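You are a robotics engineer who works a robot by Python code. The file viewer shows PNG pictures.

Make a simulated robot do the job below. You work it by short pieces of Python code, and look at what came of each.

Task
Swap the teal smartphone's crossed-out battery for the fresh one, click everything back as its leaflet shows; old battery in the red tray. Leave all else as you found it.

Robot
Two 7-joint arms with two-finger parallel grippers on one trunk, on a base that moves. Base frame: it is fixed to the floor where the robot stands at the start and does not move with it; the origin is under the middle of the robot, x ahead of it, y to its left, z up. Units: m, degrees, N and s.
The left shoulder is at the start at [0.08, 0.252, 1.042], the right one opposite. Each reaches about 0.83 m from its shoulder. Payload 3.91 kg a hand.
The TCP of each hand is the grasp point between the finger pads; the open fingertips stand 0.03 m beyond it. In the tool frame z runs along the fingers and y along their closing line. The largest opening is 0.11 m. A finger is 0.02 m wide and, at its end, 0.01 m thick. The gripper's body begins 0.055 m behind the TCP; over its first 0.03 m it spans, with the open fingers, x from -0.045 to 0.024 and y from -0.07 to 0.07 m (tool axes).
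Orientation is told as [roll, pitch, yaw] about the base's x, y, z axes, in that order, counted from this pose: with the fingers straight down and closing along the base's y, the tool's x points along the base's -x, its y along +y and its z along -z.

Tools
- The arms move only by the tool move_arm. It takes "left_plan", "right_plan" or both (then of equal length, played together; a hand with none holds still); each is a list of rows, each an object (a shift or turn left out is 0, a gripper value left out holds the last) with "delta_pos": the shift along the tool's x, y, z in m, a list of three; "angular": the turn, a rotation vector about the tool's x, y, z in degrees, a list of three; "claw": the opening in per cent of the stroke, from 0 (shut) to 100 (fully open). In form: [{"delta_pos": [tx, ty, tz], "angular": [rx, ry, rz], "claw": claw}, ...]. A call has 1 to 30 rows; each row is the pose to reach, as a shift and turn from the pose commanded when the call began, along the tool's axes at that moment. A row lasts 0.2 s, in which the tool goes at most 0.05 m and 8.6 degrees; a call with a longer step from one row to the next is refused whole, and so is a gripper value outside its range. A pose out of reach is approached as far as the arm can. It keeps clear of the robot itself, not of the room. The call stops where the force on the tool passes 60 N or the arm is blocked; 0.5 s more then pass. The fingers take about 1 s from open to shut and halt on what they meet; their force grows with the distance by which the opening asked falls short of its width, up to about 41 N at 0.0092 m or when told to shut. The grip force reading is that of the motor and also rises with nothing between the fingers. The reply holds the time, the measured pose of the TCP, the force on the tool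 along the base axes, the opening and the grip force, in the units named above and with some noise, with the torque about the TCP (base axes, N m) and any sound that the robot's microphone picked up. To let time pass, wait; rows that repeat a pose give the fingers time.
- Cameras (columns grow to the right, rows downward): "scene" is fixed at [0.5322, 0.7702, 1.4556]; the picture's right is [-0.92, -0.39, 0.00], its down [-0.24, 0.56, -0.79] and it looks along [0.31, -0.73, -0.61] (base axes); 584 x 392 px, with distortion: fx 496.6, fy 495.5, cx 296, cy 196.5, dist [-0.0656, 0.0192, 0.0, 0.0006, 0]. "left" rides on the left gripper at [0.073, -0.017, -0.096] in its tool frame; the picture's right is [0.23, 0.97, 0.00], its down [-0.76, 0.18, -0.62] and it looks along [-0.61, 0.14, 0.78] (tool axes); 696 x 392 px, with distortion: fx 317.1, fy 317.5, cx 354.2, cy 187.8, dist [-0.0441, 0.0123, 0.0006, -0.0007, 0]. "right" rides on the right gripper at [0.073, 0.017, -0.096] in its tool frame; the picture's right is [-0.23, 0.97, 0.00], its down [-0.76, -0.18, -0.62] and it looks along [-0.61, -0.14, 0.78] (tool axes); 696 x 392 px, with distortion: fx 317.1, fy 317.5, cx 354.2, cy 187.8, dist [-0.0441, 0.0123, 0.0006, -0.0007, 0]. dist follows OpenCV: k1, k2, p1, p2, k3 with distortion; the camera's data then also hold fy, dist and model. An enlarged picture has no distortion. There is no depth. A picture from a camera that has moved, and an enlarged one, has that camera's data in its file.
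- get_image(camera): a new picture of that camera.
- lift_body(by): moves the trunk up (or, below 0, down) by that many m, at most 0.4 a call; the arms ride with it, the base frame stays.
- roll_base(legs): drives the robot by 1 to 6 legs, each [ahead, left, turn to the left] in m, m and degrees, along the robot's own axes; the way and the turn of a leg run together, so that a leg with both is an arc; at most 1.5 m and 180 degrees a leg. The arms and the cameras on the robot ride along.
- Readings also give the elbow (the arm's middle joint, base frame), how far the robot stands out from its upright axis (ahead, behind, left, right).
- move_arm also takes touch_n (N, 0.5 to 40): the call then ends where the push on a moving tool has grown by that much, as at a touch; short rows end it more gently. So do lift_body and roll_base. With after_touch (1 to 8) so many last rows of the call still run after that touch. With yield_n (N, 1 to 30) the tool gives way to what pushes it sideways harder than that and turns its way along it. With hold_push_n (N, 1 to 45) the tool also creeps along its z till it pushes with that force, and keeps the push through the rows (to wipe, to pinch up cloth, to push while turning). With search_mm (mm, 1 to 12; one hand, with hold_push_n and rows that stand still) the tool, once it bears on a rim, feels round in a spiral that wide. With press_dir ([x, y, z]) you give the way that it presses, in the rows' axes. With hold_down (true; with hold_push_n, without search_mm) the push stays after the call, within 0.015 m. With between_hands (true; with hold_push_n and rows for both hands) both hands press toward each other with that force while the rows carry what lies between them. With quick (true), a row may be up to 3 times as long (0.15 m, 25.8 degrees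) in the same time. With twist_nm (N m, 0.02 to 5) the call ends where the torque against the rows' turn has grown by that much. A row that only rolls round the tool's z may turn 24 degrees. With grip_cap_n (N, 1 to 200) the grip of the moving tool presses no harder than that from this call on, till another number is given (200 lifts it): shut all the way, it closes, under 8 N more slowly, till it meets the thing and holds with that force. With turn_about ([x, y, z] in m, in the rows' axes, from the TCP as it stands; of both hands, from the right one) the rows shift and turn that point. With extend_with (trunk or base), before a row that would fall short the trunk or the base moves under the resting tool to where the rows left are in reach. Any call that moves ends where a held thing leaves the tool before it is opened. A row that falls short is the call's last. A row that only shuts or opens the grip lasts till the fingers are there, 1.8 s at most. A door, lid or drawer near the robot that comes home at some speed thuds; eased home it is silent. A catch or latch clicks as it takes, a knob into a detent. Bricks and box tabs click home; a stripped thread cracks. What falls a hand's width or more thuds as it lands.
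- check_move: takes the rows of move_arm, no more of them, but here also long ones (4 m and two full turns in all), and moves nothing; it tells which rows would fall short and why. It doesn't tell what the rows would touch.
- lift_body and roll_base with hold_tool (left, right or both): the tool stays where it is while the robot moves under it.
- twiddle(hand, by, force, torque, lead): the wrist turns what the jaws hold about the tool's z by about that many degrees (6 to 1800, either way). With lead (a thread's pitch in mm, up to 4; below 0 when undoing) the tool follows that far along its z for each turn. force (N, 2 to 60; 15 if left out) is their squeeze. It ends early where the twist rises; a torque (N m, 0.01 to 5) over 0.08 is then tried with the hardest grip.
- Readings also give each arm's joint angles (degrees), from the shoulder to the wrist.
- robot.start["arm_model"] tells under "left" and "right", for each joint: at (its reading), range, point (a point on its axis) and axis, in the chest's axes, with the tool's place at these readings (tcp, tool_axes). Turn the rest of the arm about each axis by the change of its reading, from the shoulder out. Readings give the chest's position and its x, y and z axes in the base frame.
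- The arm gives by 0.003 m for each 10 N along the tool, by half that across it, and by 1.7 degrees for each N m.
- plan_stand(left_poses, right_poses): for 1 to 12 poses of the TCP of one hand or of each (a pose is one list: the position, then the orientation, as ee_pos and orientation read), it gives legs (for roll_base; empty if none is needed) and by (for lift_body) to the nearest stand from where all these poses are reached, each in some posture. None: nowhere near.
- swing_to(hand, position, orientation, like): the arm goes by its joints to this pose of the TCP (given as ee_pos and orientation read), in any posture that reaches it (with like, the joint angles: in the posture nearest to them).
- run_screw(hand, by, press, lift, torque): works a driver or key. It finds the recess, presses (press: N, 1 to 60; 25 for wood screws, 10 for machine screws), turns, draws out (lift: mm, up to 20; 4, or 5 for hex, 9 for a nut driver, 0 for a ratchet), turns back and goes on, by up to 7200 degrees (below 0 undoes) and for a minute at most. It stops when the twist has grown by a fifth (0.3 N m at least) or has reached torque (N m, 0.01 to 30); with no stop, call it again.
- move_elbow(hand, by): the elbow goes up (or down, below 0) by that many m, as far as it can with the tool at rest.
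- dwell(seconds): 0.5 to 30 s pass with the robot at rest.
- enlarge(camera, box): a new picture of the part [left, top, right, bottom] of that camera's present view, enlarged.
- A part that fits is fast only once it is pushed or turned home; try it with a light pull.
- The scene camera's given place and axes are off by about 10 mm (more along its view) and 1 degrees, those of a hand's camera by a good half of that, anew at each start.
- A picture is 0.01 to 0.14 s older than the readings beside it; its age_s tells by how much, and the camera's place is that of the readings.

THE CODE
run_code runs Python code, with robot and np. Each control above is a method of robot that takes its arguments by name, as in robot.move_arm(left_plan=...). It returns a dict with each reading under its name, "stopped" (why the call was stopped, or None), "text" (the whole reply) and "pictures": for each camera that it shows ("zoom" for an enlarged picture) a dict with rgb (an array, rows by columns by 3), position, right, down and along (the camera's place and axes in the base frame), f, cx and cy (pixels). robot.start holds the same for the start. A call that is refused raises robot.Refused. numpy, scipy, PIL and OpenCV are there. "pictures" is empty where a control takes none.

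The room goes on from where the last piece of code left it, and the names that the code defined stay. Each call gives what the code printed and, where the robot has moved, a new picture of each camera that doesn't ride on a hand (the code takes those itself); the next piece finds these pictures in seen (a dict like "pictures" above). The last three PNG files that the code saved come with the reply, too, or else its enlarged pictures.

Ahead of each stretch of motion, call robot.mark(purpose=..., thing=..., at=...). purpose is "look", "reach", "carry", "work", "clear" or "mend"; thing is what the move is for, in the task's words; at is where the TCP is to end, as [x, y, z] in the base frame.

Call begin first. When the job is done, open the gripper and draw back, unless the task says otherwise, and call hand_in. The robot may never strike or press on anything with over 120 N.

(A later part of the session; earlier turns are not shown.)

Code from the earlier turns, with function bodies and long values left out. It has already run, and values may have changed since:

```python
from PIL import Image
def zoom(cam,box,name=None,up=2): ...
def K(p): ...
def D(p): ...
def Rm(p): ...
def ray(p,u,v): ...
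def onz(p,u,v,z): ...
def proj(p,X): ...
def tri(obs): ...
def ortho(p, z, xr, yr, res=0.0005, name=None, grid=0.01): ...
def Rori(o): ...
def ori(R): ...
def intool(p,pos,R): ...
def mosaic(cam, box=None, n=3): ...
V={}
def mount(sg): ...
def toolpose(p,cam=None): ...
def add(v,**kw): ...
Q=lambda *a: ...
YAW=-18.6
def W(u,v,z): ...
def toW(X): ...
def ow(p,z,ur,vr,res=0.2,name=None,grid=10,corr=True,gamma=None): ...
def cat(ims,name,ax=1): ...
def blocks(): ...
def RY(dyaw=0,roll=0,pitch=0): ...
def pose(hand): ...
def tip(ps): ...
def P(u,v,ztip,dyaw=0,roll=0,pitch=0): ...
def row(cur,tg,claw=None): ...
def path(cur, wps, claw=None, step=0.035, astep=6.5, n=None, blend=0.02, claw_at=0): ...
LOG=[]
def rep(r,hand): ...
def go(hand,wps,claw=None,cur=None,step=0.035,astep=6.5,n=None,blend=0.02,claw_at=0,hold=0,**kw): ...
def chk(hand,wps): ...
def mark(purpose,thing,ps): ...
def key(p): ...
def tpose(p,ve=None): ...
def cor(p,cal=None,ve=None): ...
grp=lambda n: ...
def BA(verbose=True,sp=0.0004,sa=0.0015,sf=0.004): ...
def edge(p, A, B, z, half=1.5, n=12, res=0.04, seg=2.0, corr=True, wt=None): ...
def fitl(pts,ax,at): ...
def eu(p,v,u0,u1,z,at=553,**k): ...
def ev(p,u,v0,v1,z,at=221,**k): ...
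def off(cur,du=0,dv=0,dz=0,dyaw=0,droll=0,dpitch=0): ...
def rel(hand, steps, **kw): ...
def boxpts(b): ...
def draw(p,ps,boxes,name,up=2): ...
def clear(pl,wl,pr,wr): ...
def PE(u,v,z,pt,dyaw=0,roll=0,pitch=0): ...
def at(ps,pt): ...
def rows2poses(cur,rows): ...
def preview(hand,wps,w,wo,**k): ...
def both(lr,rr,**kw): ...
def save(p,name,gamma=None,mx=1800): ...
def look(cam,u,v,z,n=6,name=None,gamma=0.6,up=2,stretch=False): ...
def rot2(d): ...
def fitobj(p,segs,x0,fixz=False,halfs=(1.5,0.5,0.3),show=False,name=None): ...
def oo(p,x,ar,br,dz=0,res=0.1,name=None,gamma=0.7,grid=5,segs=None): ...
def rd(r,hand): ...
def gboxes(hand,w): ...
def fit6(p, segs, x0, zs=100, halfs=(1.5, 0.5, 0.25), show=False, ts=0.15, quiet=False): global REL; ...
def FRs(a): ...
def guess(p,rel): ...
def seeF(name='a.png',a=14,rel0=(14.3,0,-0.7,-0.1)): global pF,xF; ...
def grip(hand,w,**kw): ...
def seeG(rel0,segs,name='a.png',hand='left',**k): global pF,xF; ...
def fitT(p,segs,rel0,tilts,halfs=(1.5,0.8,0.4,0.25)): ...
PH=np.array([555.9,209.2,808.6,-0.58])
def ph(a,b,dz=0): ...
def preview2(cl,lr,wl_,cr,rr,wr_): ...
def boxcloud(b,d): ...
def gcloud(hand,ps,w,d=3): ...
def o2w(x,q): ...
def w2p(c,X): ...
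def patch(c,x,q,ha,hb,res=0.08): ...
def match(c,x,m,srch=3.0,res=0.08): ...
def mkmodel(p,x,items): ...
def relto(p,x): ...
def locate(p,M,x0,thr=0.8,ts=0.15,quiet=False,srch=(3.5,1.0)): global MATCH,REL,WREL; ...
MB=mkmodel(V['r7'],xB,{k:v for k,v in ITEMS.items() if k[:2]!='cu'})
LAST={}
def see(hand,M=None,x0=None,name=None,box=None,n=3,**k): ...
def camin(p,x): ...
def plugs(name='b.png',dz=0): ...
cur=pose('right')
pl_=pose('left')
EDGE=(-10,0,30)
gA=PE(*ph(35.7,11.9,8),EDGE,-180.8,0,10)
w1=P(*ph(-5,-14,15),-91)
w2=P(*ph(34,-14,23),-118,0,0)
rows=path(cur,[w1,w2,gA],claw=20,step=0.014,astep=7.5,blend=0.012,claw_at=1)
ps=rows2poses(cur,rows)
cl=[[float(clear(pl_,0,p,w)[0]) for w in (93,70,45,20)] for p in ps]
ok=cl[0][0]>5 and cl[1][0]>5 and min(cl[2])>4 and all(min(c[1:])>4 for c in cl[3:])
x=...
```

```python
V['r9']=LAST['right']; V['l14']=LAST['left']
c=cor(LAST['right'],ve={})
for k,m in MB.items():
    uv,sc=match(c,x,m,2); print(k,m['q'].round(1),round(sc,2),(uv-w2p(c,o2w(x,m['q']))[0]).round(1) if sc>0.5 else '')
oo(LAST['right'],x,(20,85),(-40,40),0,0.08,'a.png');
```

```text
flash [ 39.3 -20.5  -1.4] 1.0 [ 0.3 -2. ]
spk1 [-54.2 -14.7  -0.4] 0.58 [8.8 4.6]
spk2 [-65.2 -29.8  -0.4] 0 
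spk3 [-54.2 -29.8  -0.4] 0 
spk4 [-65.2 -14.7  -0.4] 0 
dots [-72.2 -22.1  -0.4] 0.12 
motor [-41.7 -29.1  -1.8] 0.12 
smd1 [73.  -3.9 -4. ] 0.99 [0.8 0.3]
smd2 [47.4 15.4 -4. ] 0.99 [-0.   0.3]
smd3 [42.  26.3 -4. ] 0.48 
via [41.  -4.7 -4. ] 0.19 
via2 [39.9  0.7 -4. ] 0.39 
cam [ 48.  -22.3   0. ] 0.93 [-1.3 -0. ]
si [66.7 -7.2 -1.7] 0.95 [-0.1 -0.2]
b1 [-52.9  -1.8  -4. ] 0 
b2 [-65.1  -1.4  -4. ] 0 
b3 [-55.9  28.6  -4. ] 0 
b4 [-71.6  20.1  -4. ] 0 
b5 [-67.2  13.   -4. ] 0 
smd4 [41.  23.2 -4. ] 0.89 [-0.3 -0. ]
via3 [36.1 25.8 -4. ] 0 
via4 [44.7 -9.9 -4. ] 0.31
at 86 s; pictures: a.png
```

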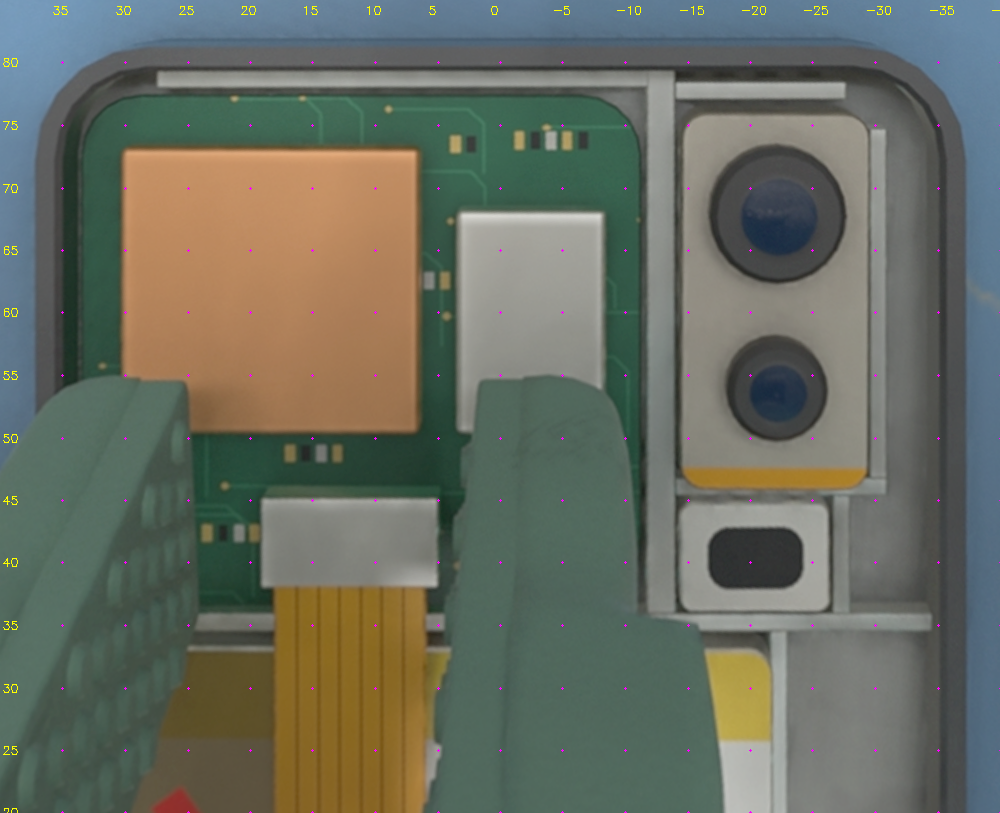

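```python
mark('mend','flex cable',off(pose('right'),du=-2.7,dz=-10.3))
r=rel('right',[(-1.2,0,-2,0),(-2.4,0.05,-5,0),(-2.7,0.05,-7.5,0),(-2.7,0.05,-9,0),(-2.7,0.05,-9.9,0),(-2.7,0.05,-10.3,0)])
PH[:]=[552.8,207.8,808.4,-0.85]
x=see('right',name='r.png',box=[140,0,570,392],ts=0.03); xl=see('left',ts=0.1)
q=look('left',*ph(40,12,0),n=6,name='l.png',gamma=0.55)
q=look('right',*ph(45,12,0),n=6,name='a.png',gamma=0.55)
```

```text
right t 87.1 tip [597.65 219.71 807.48] ori [ -0.04  10.31 179.16] | read [597.3 220.4 807.6] F [1.  0.5 0.7] M [-0.01  0.04 -0.01] w 0.0201 g 0.1 stop None
    {'left_still pressing with': 32, "right joints allow a turn about the tool's z of": [100.0, -250.0]}
right obj [551.98 208.3  808.    -0.9    0.     0.01] tip-obj [ 45.48  12.13  -0.52 180.06] wedge [35.6 12.1 -2.3] tilt [-0.04 10.31] n 2 / 5 med 1.43
left obj [554.01 207.33 808.    -0.98  -0.    -0.03] tip-obj [-29.51  22.31   7.12 111.68] wedge [-31.6  27.6  -1.1] tilt [-1.49 55.37] n 9 / 9 med 0.13
at 87 s; pictures: scene, r.png, l.png, a.png
```

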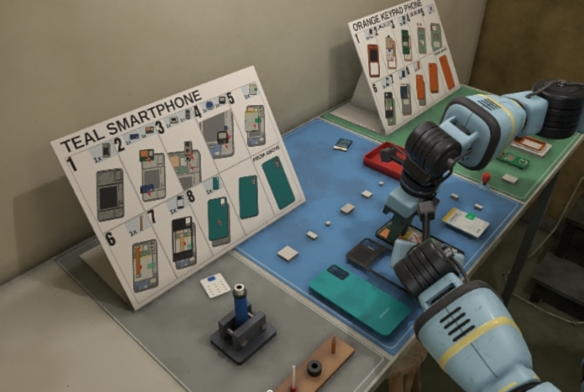

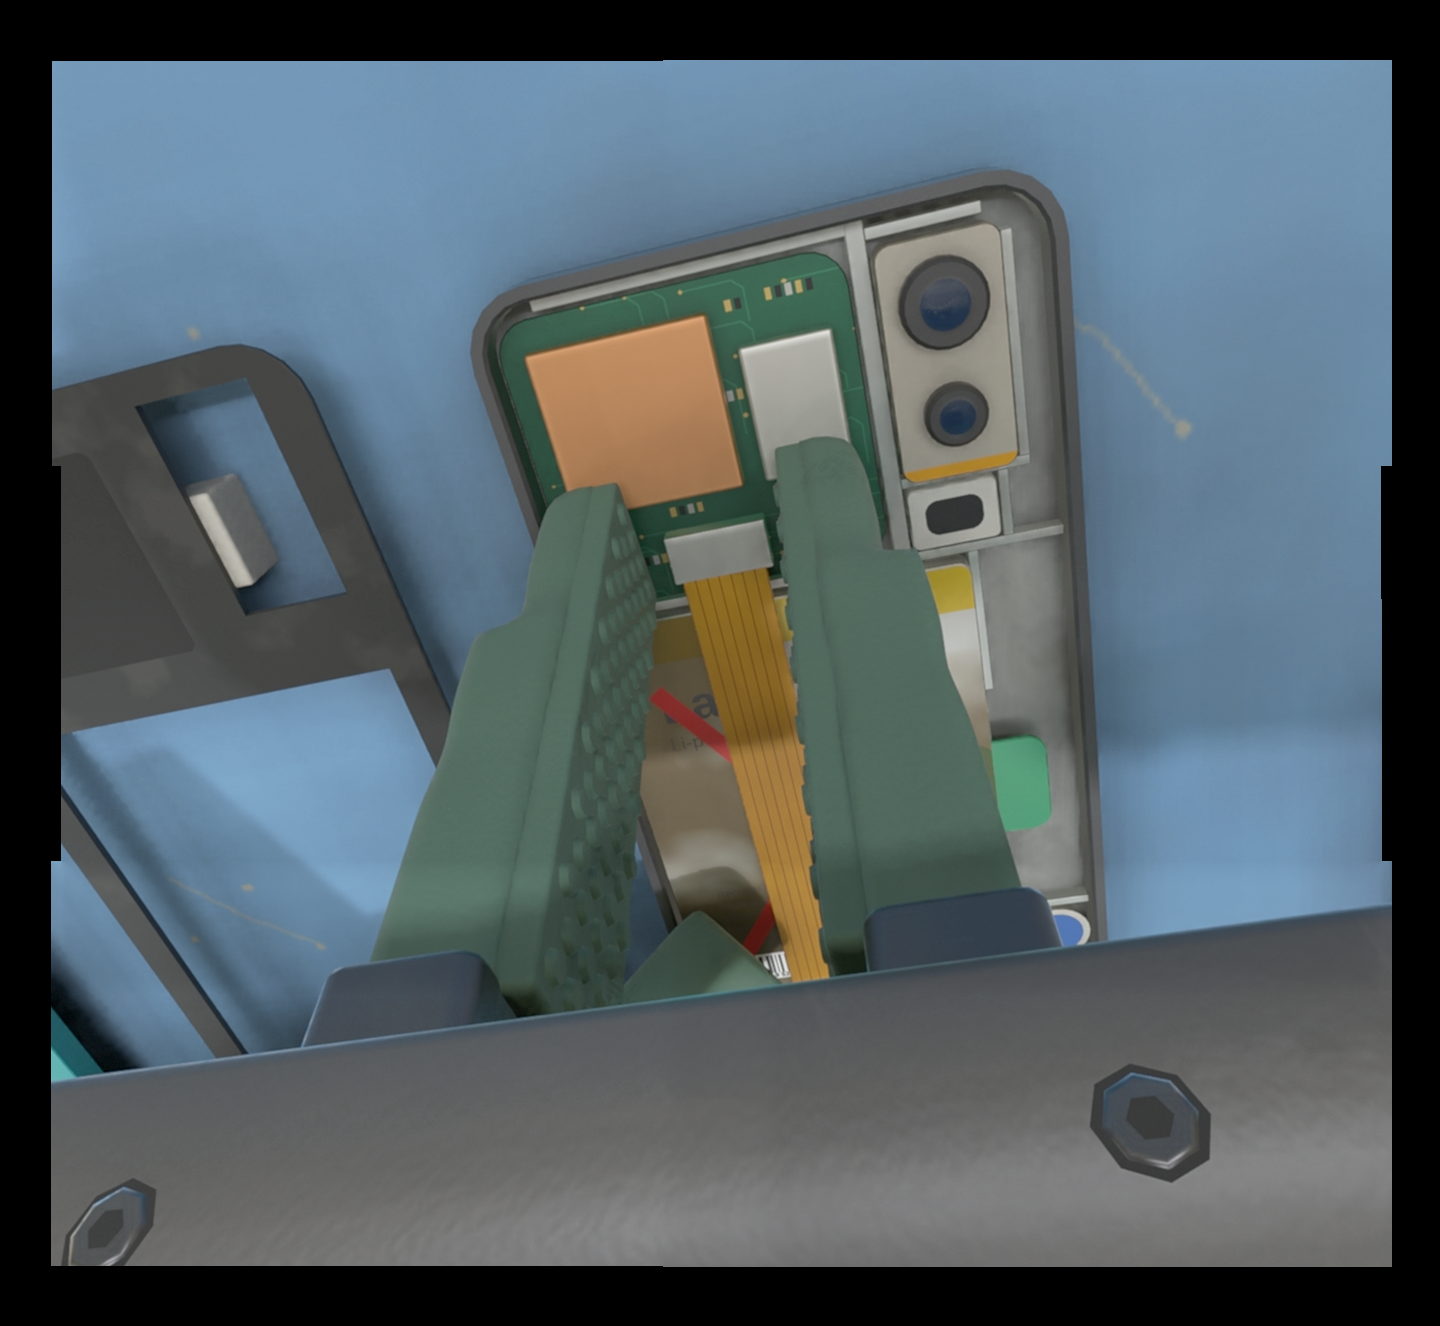

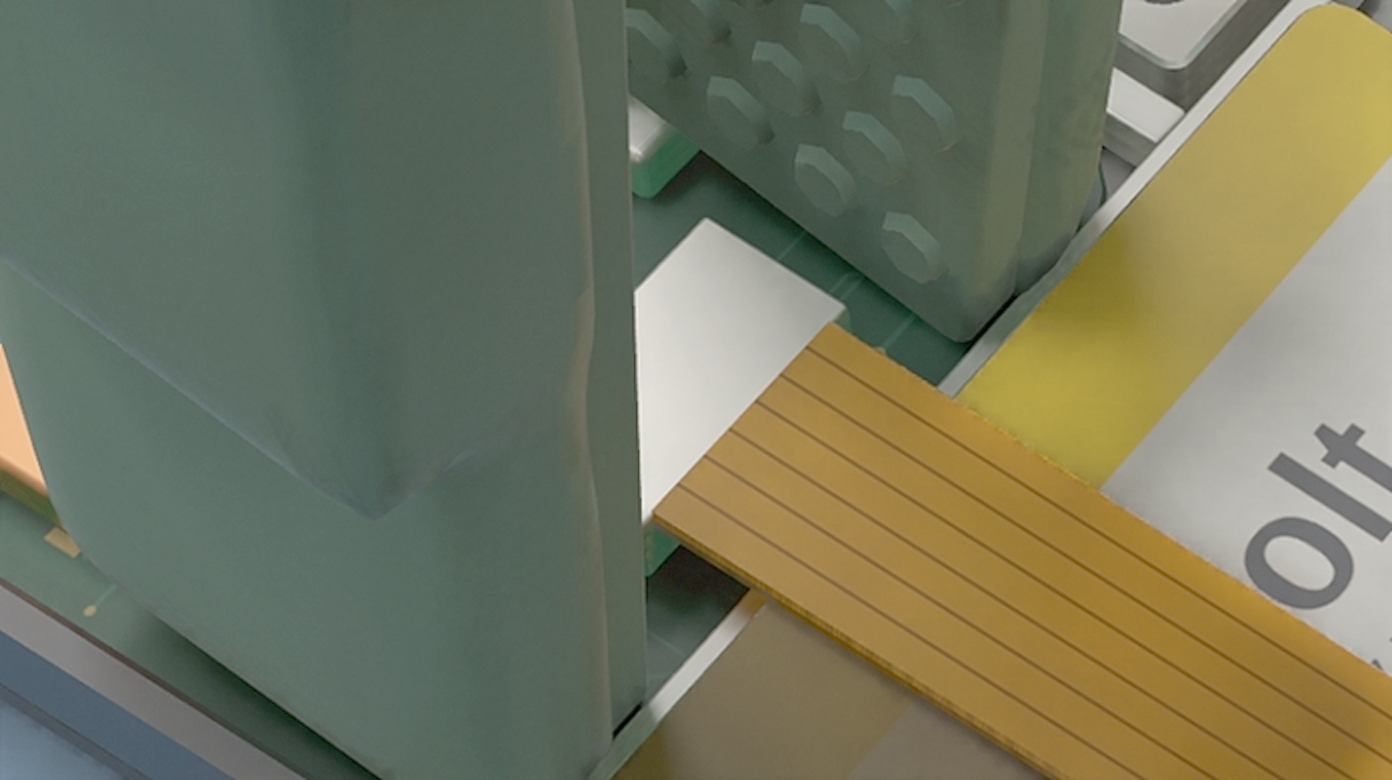

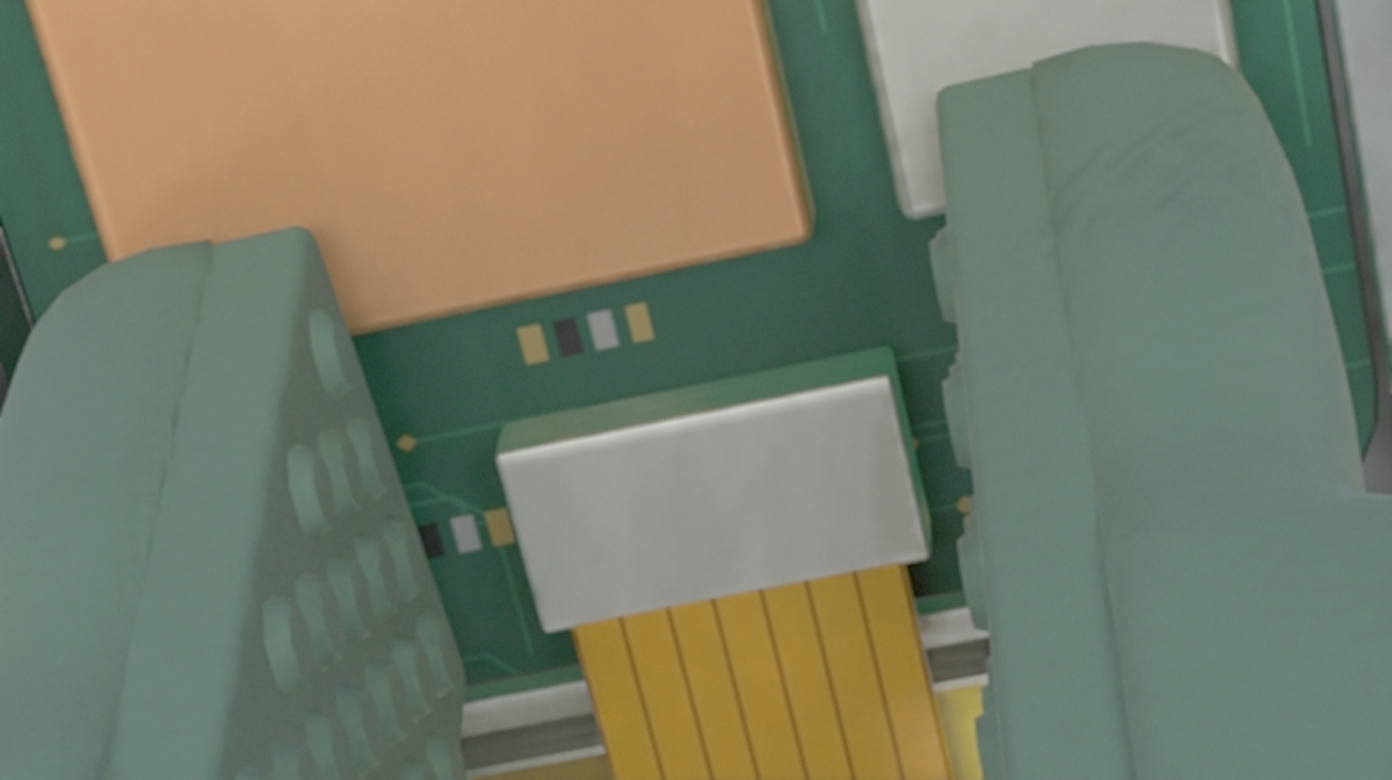

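```python
r=rel('right',[(0,-0.1,-0.7,0),(0,-0.1,-1.1,0),(0,-0.1,-1.1,0,4)])
x=see('right',box=[140,0,570,392],ts=0.03); xl=see('left',ts=0.1)
q=look('left',*ph(40,12,0),n=6,name='l.png',gamma=0.55)
q=look('right',*ph(45,12,0),n=6,name='a.png',gamma=0.55)
```

```text
right t 88.0 tip [597.29 219.37 808.13] ori [ -0.05  10.03 179.23] | read [598.8 219.3 805.8] F [0.  0.  2.7] M [-0.04  0.06  0.05] w 0.0128 g 37.0 stop None
    {'left_still pressing with': 32, "right joints allow a turn about the tool's z of": [100.0, -250.0]}
right obj [551.96 208.22 809.71  -0.39  -0.     0.  ] tip-obj [ 45.25  11.47  -1.59 179.62] wedge [35.4 11.5 -3.3] tilt [-0.05 10.03] n 5 / 6 med 0.76
left obj [553.96 207.42 808.14  -0.96   0.02   0.01] tip-obj [-29.55  22.22   6.96 111.64] wedge [-31.6  27.5  -1.3] tilt [-1.54 55.37] n 10 / 10 med 0.19
at 88 s; pictures: scene, l.png, a.png
```

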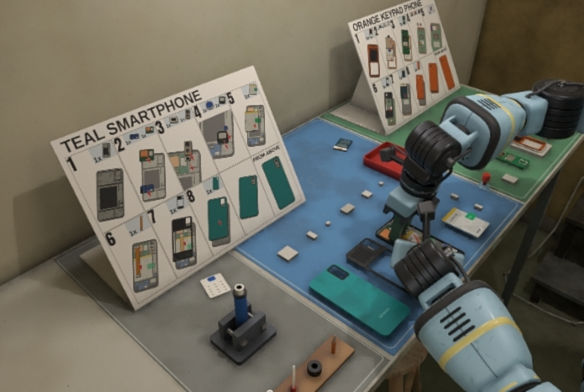

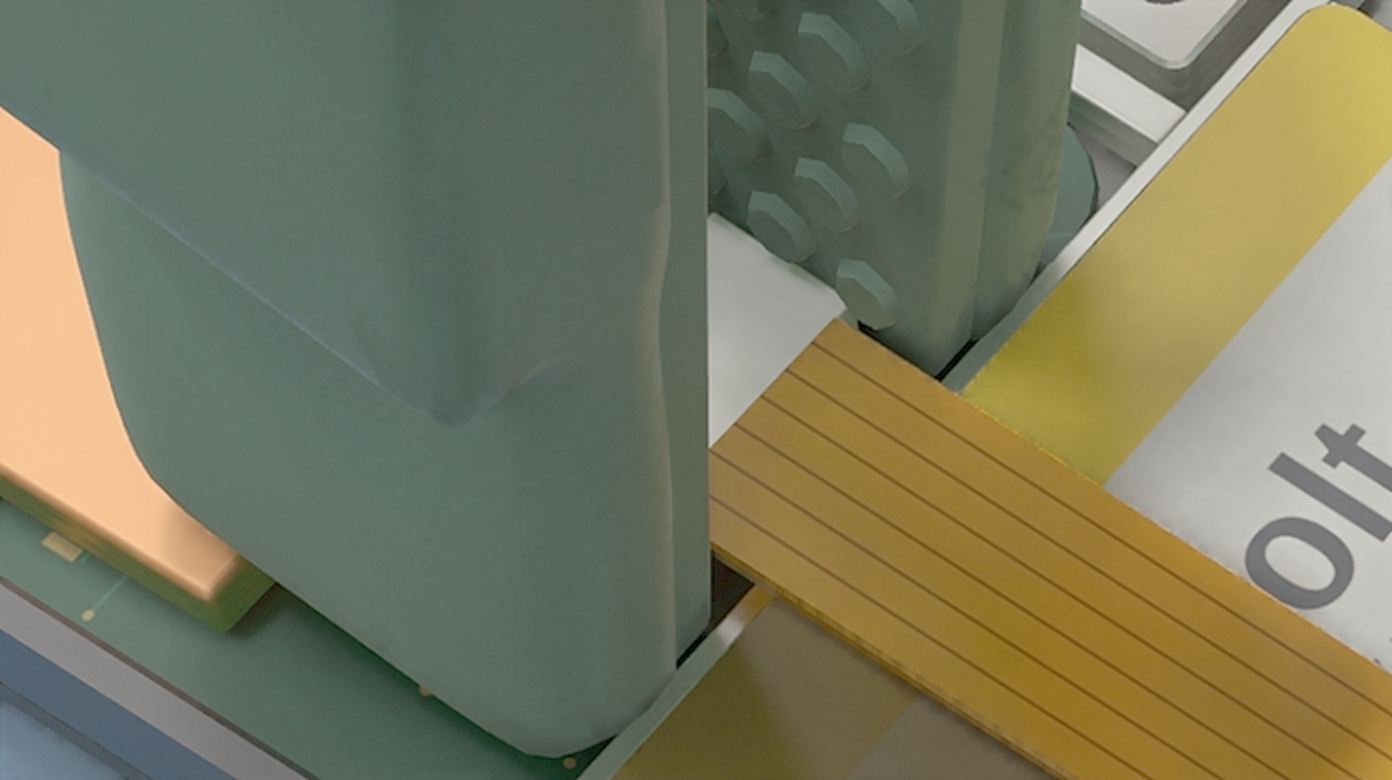

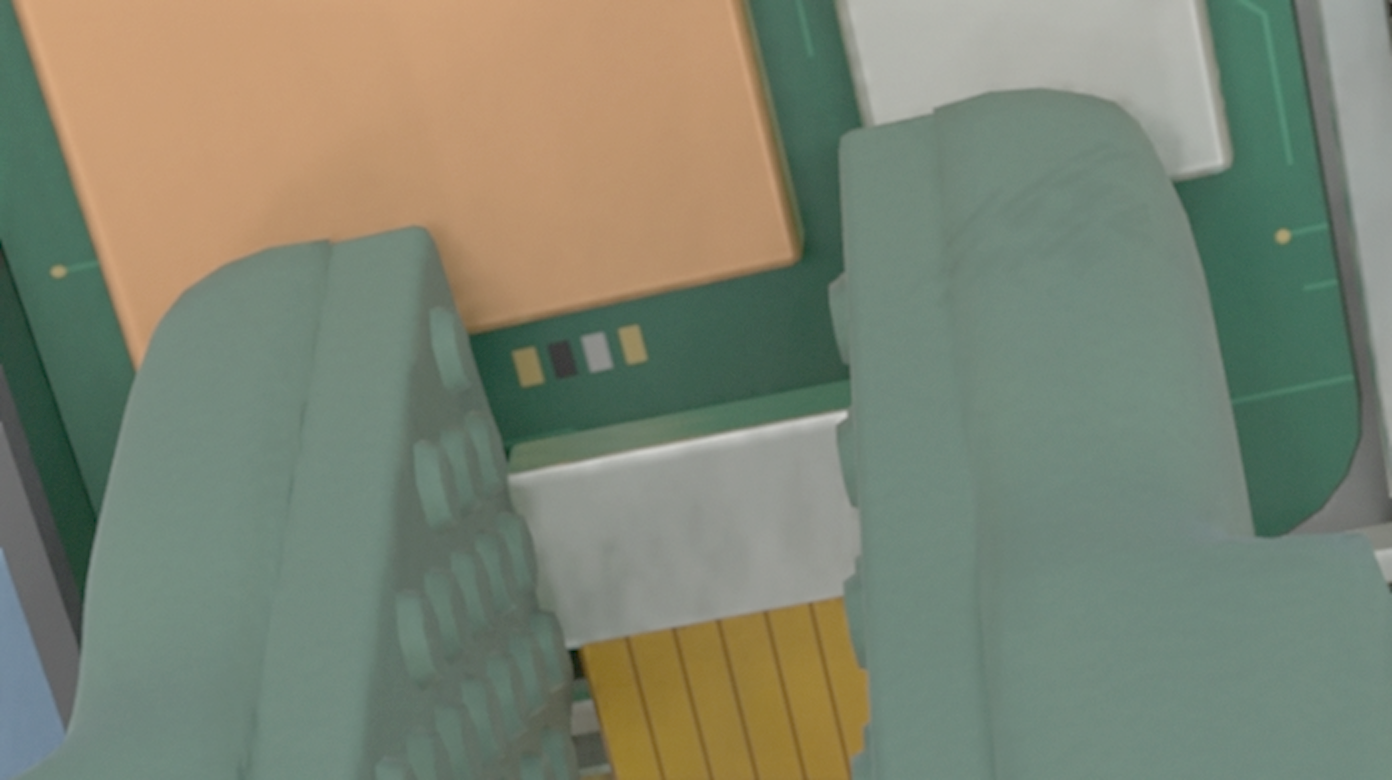

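```python
V['rPlug']=LAST['right']; V['lPlug']=LAST['left']; X_PLUG=x.copy()
mark('work','flex cable',off(pose('right'),dz=5))
r=rel('right',[(0,0,z,0) for z in (1.5,3.2,4.8,5.8)])
x=see('right',name='r.png',box=[140,0,570,392],ts=0.05); xl=see('left',name='l.png',ts=0.2)
print(r['left_contact_force'])
```

```text
right t 89.2 tip [597.89 218.92 811.53] ori [ -0.01  10.13 179.17] | read [598.7 219.4 811.2] F [-0.5 -0.2 -0.1] M [ 0.05 -0.02  0.  ] w 0.0128 g 37.0 stop None
    {'left_still pressing with': 32, "right joints allow a turn about the tool's z of": [100.0, -250.0], 'heard': 'pop'}
right obj [552.44 207.72 808.25  -0.43  -0.     0.01] tip-obj [ 45.37  11.55   3.28 179.6 ] wedge [35.5 11.6  1.5] tilt [-0.01 10.13] n 5 / 6 med 0.72
left obj [554.03 207.43 808.22  -1.01  -0.01   0.04] tip-obj [-29.56  22.19   6.87 111.72] wedge [-31.7  27.5  -1.4] tilt [-1.47 55.38] n 9 / 9 med 0.21
[-0.2, 0.4, 31.2]
at 89 s; pictures: scene, r.png, l.png
```

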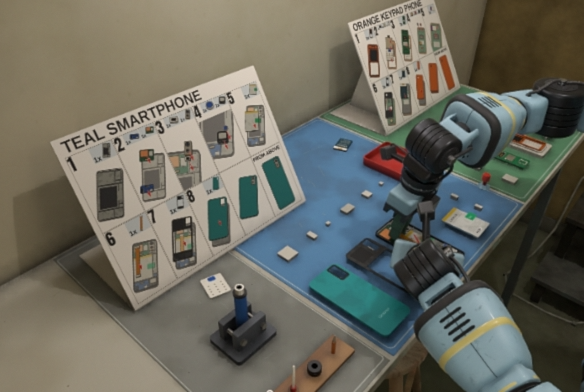

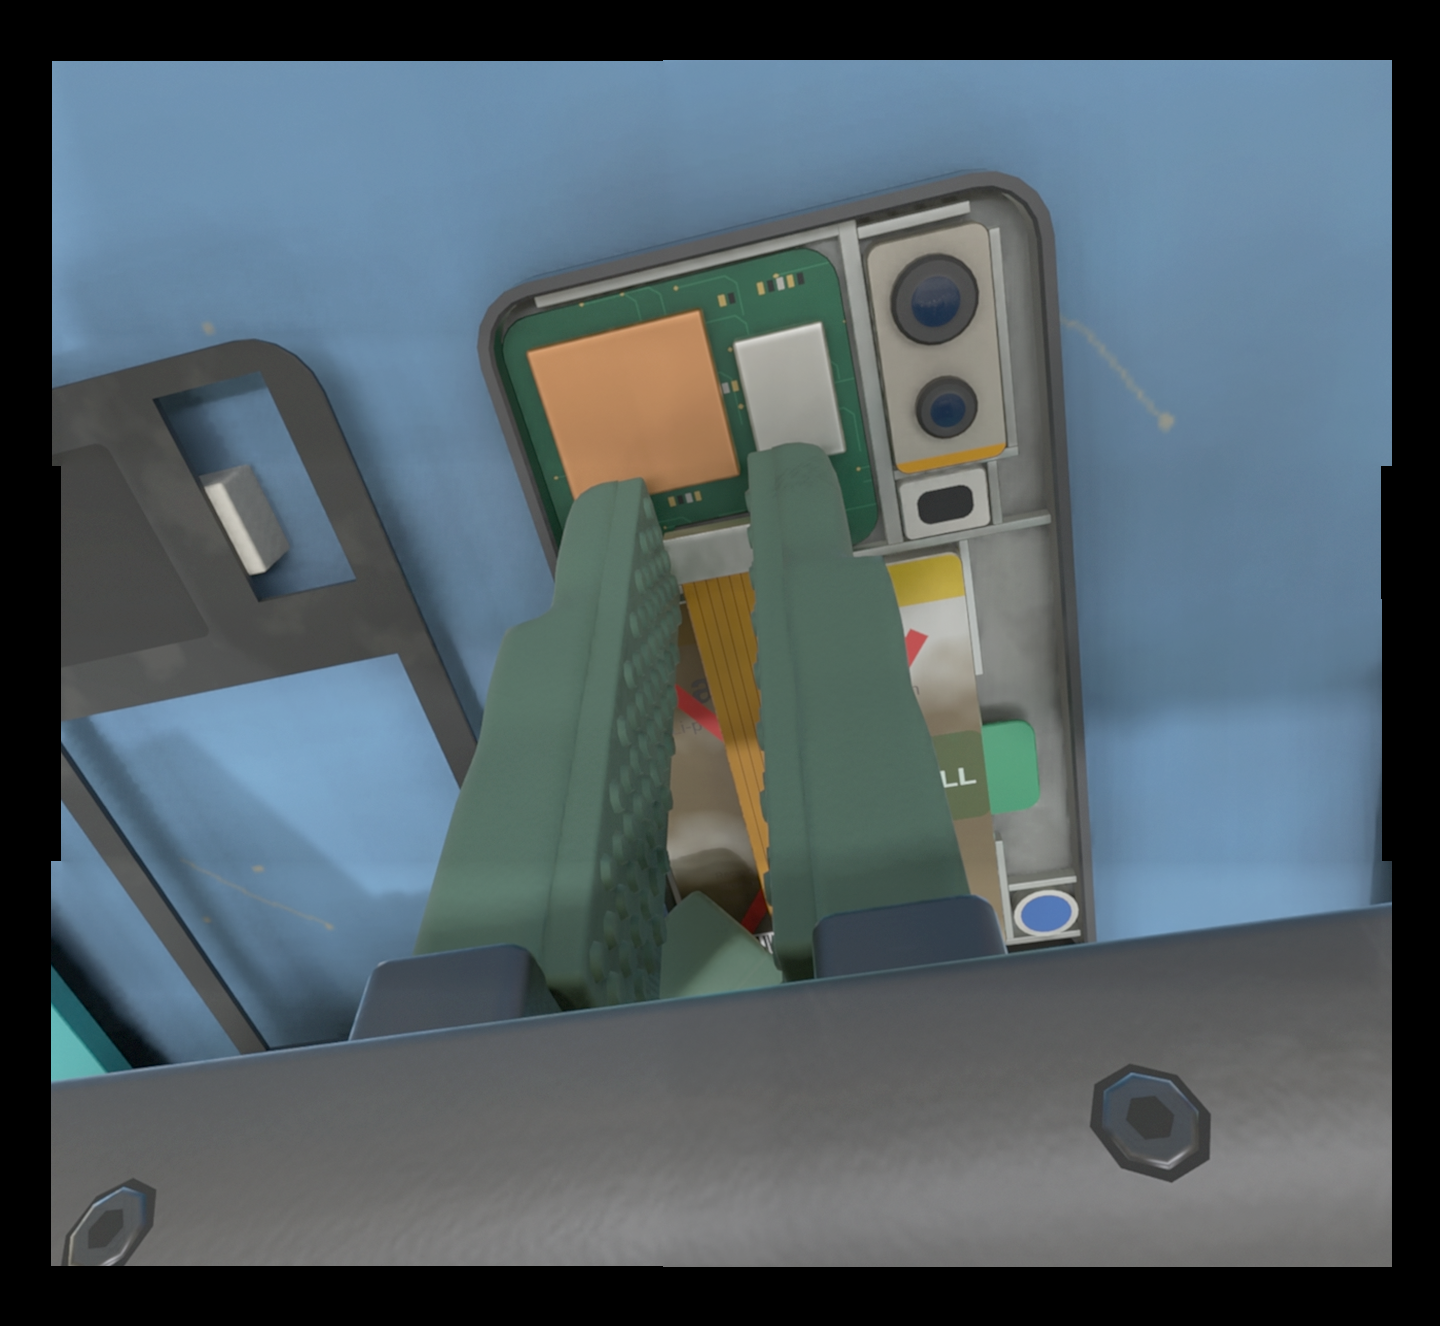

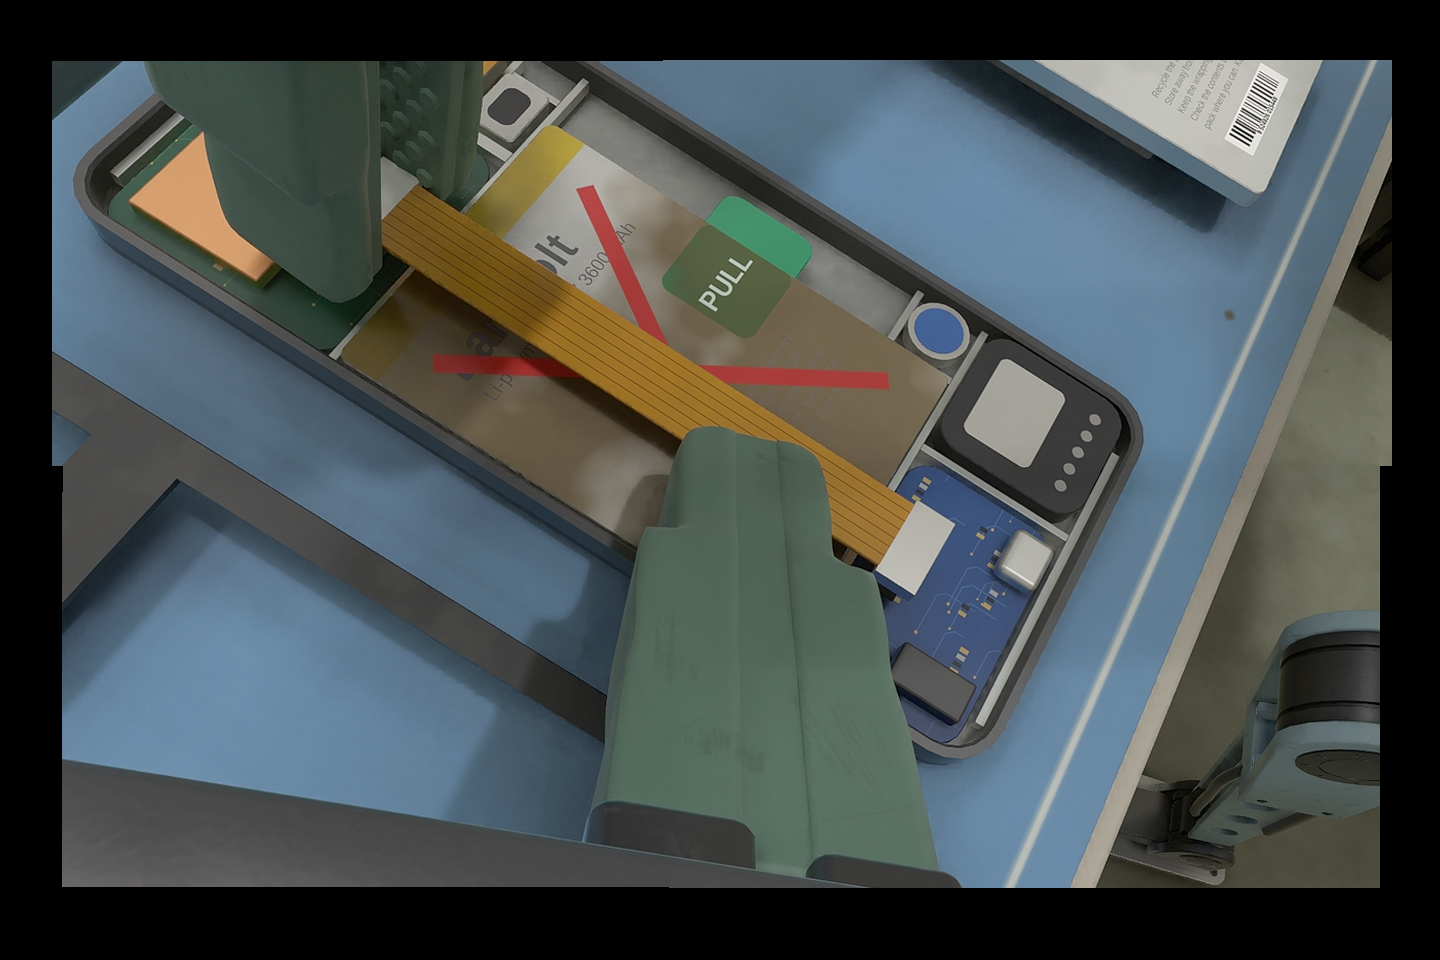

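```python
V['rPlugUp']=LAST['right']; V['lPlugUp']=LAST['left']
xl0=locate(V['lPlug'],MB,PH,srch=(7,3,1),ts=0.05); xl=locate(V['lPlugUp'],MB,PH,srch=(7,3,1),ts=0.05)
a=oo(V['lPlug'],xl0,(-66,50),(-6,26),0,0.1); b=oo(V['lPlugUp'],xl,(-66,50),(-6,26),4.8,0.1)
c=oo(V['rPlug'],X_PLUG,(-66,50),(-6,26),0,0.1); d=oo(V['rPlugUp'],x,(-66,50),(-6,26),4.8,0.1)
Image.fromarray(np.hstack([a,b,c,d])).save('a.png')
print(camin(V['lPlugUp'],xl))
q=look('scene',548,40,810,n=5,name='b.png')
p=robot.get_image(camera='right')['pictures']['right']; p['cam']='right'; save(p,'c.png',0.7)
```

```text
left obj [553.96 207.42 808.14  -0.96   0.01   0.  ] tip-obj [-29.55  22.21   6.96 111.64] wedge [-31.7  27.5  -1.3] tilt [-1.54 55.37] n 10 / 10 med 0.2
left obj [554.02 207.42 808.2   -1.     0.     0.01] tip-obj [-29.55  22.2    6.91 111.71] wedge [-31.7  27.5  -1.3] tilt [-1.47 55.38] n 9 / 9 med 0.21
[-38.6549  85.3174 129.8999]
at 89 s; pictures: a.png, b.png, c.png
```

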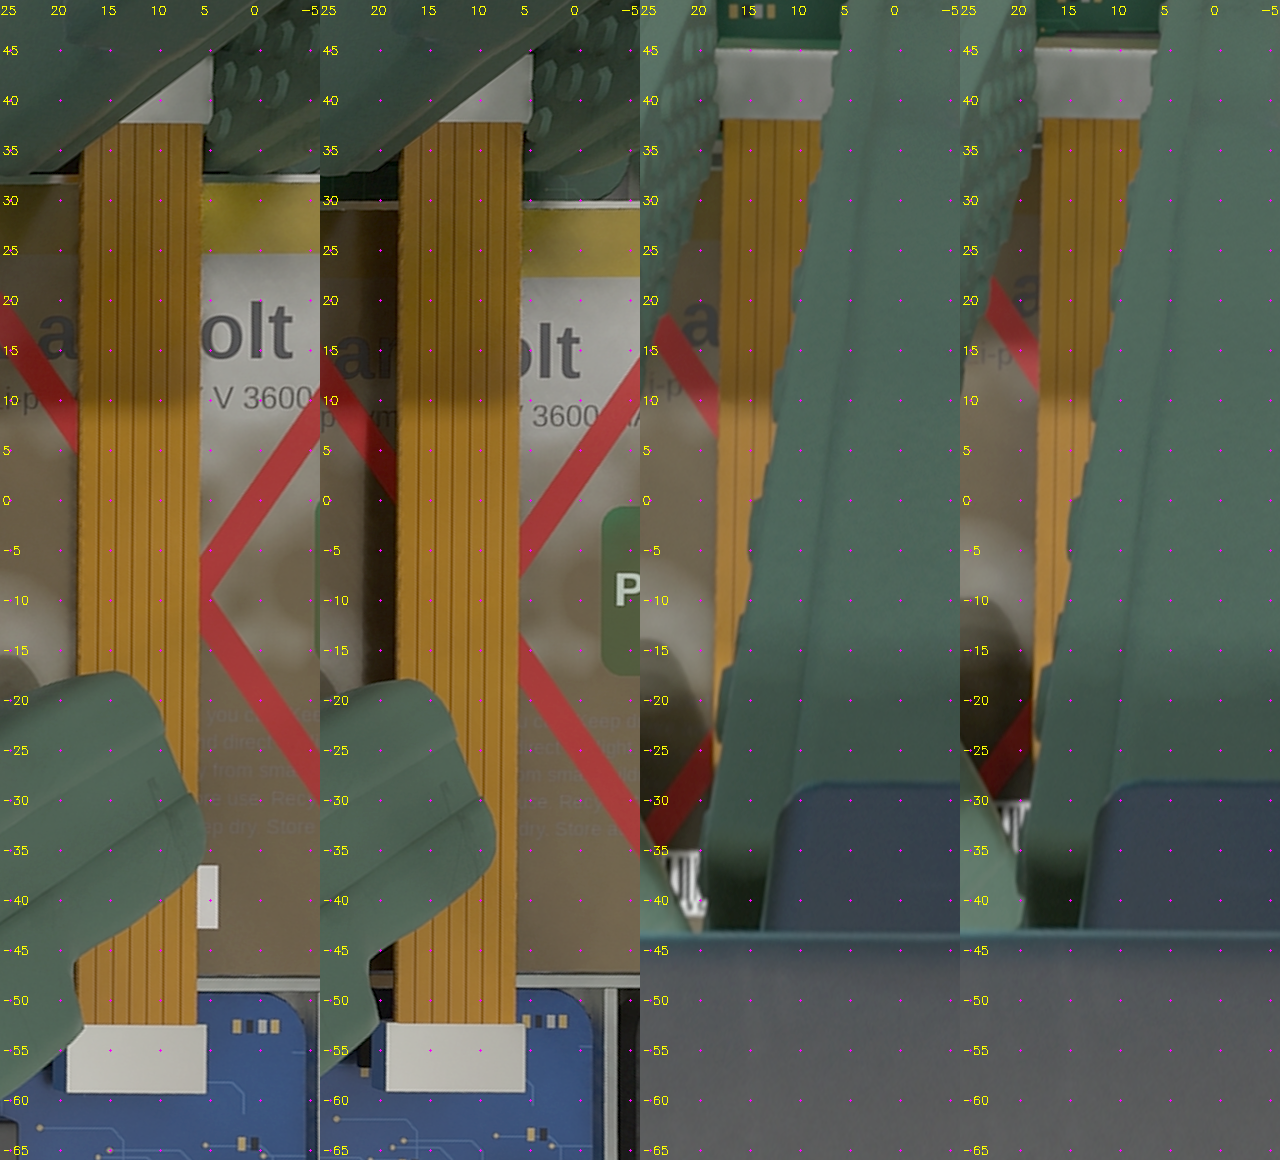

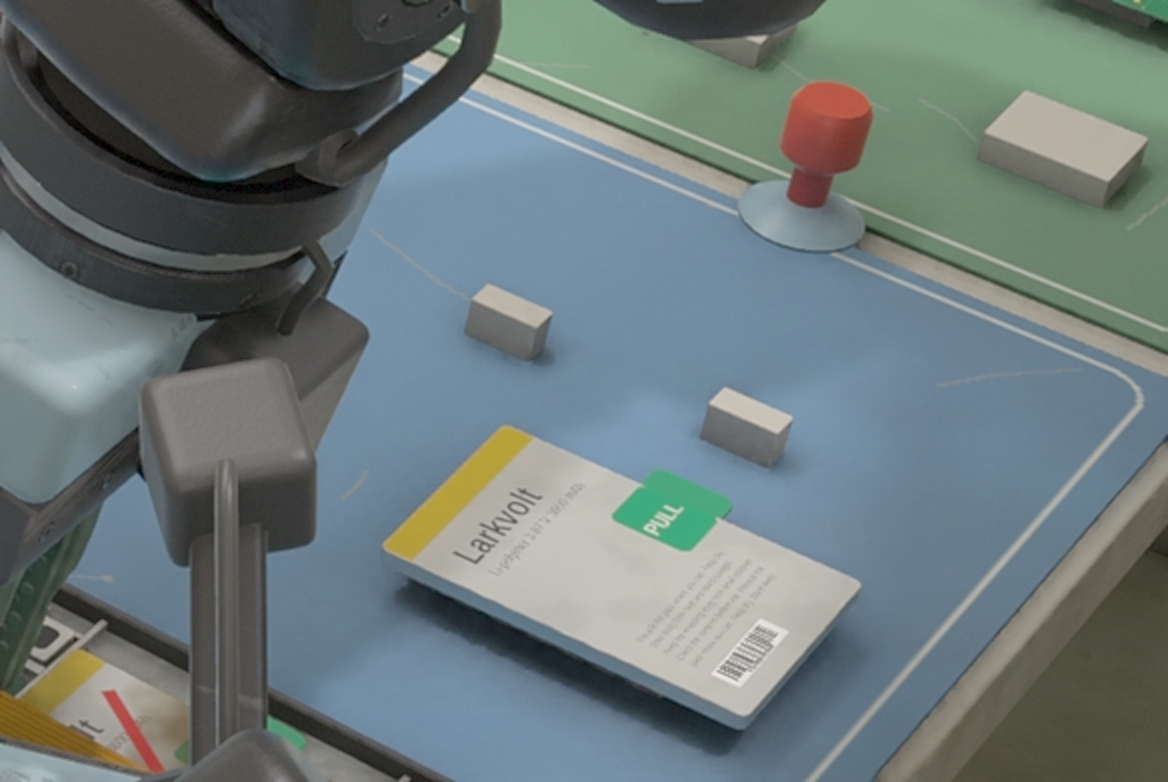

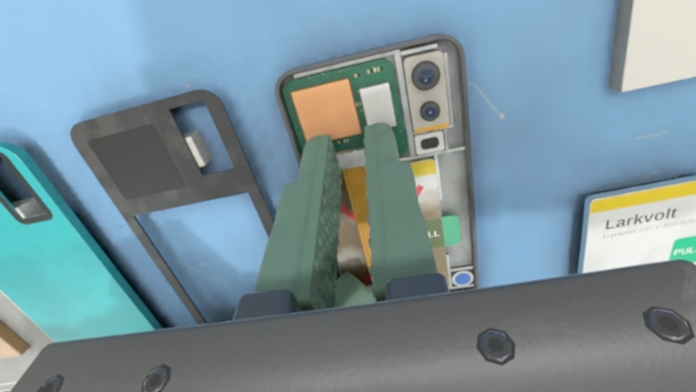

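```python
q=look('right',*ph(-3,-27,-1),n=9,name='a.png',gamma=0.7)
q=look('right',*ph(30,-22,-1),n=9,name='b.png',gamma=0.7)
q=look('left',*ph(25,33,-1),n=9,name='c.png',gamma=0.45)
```

```text
at 89 s; pictures: a.png, b.png, c.png
```

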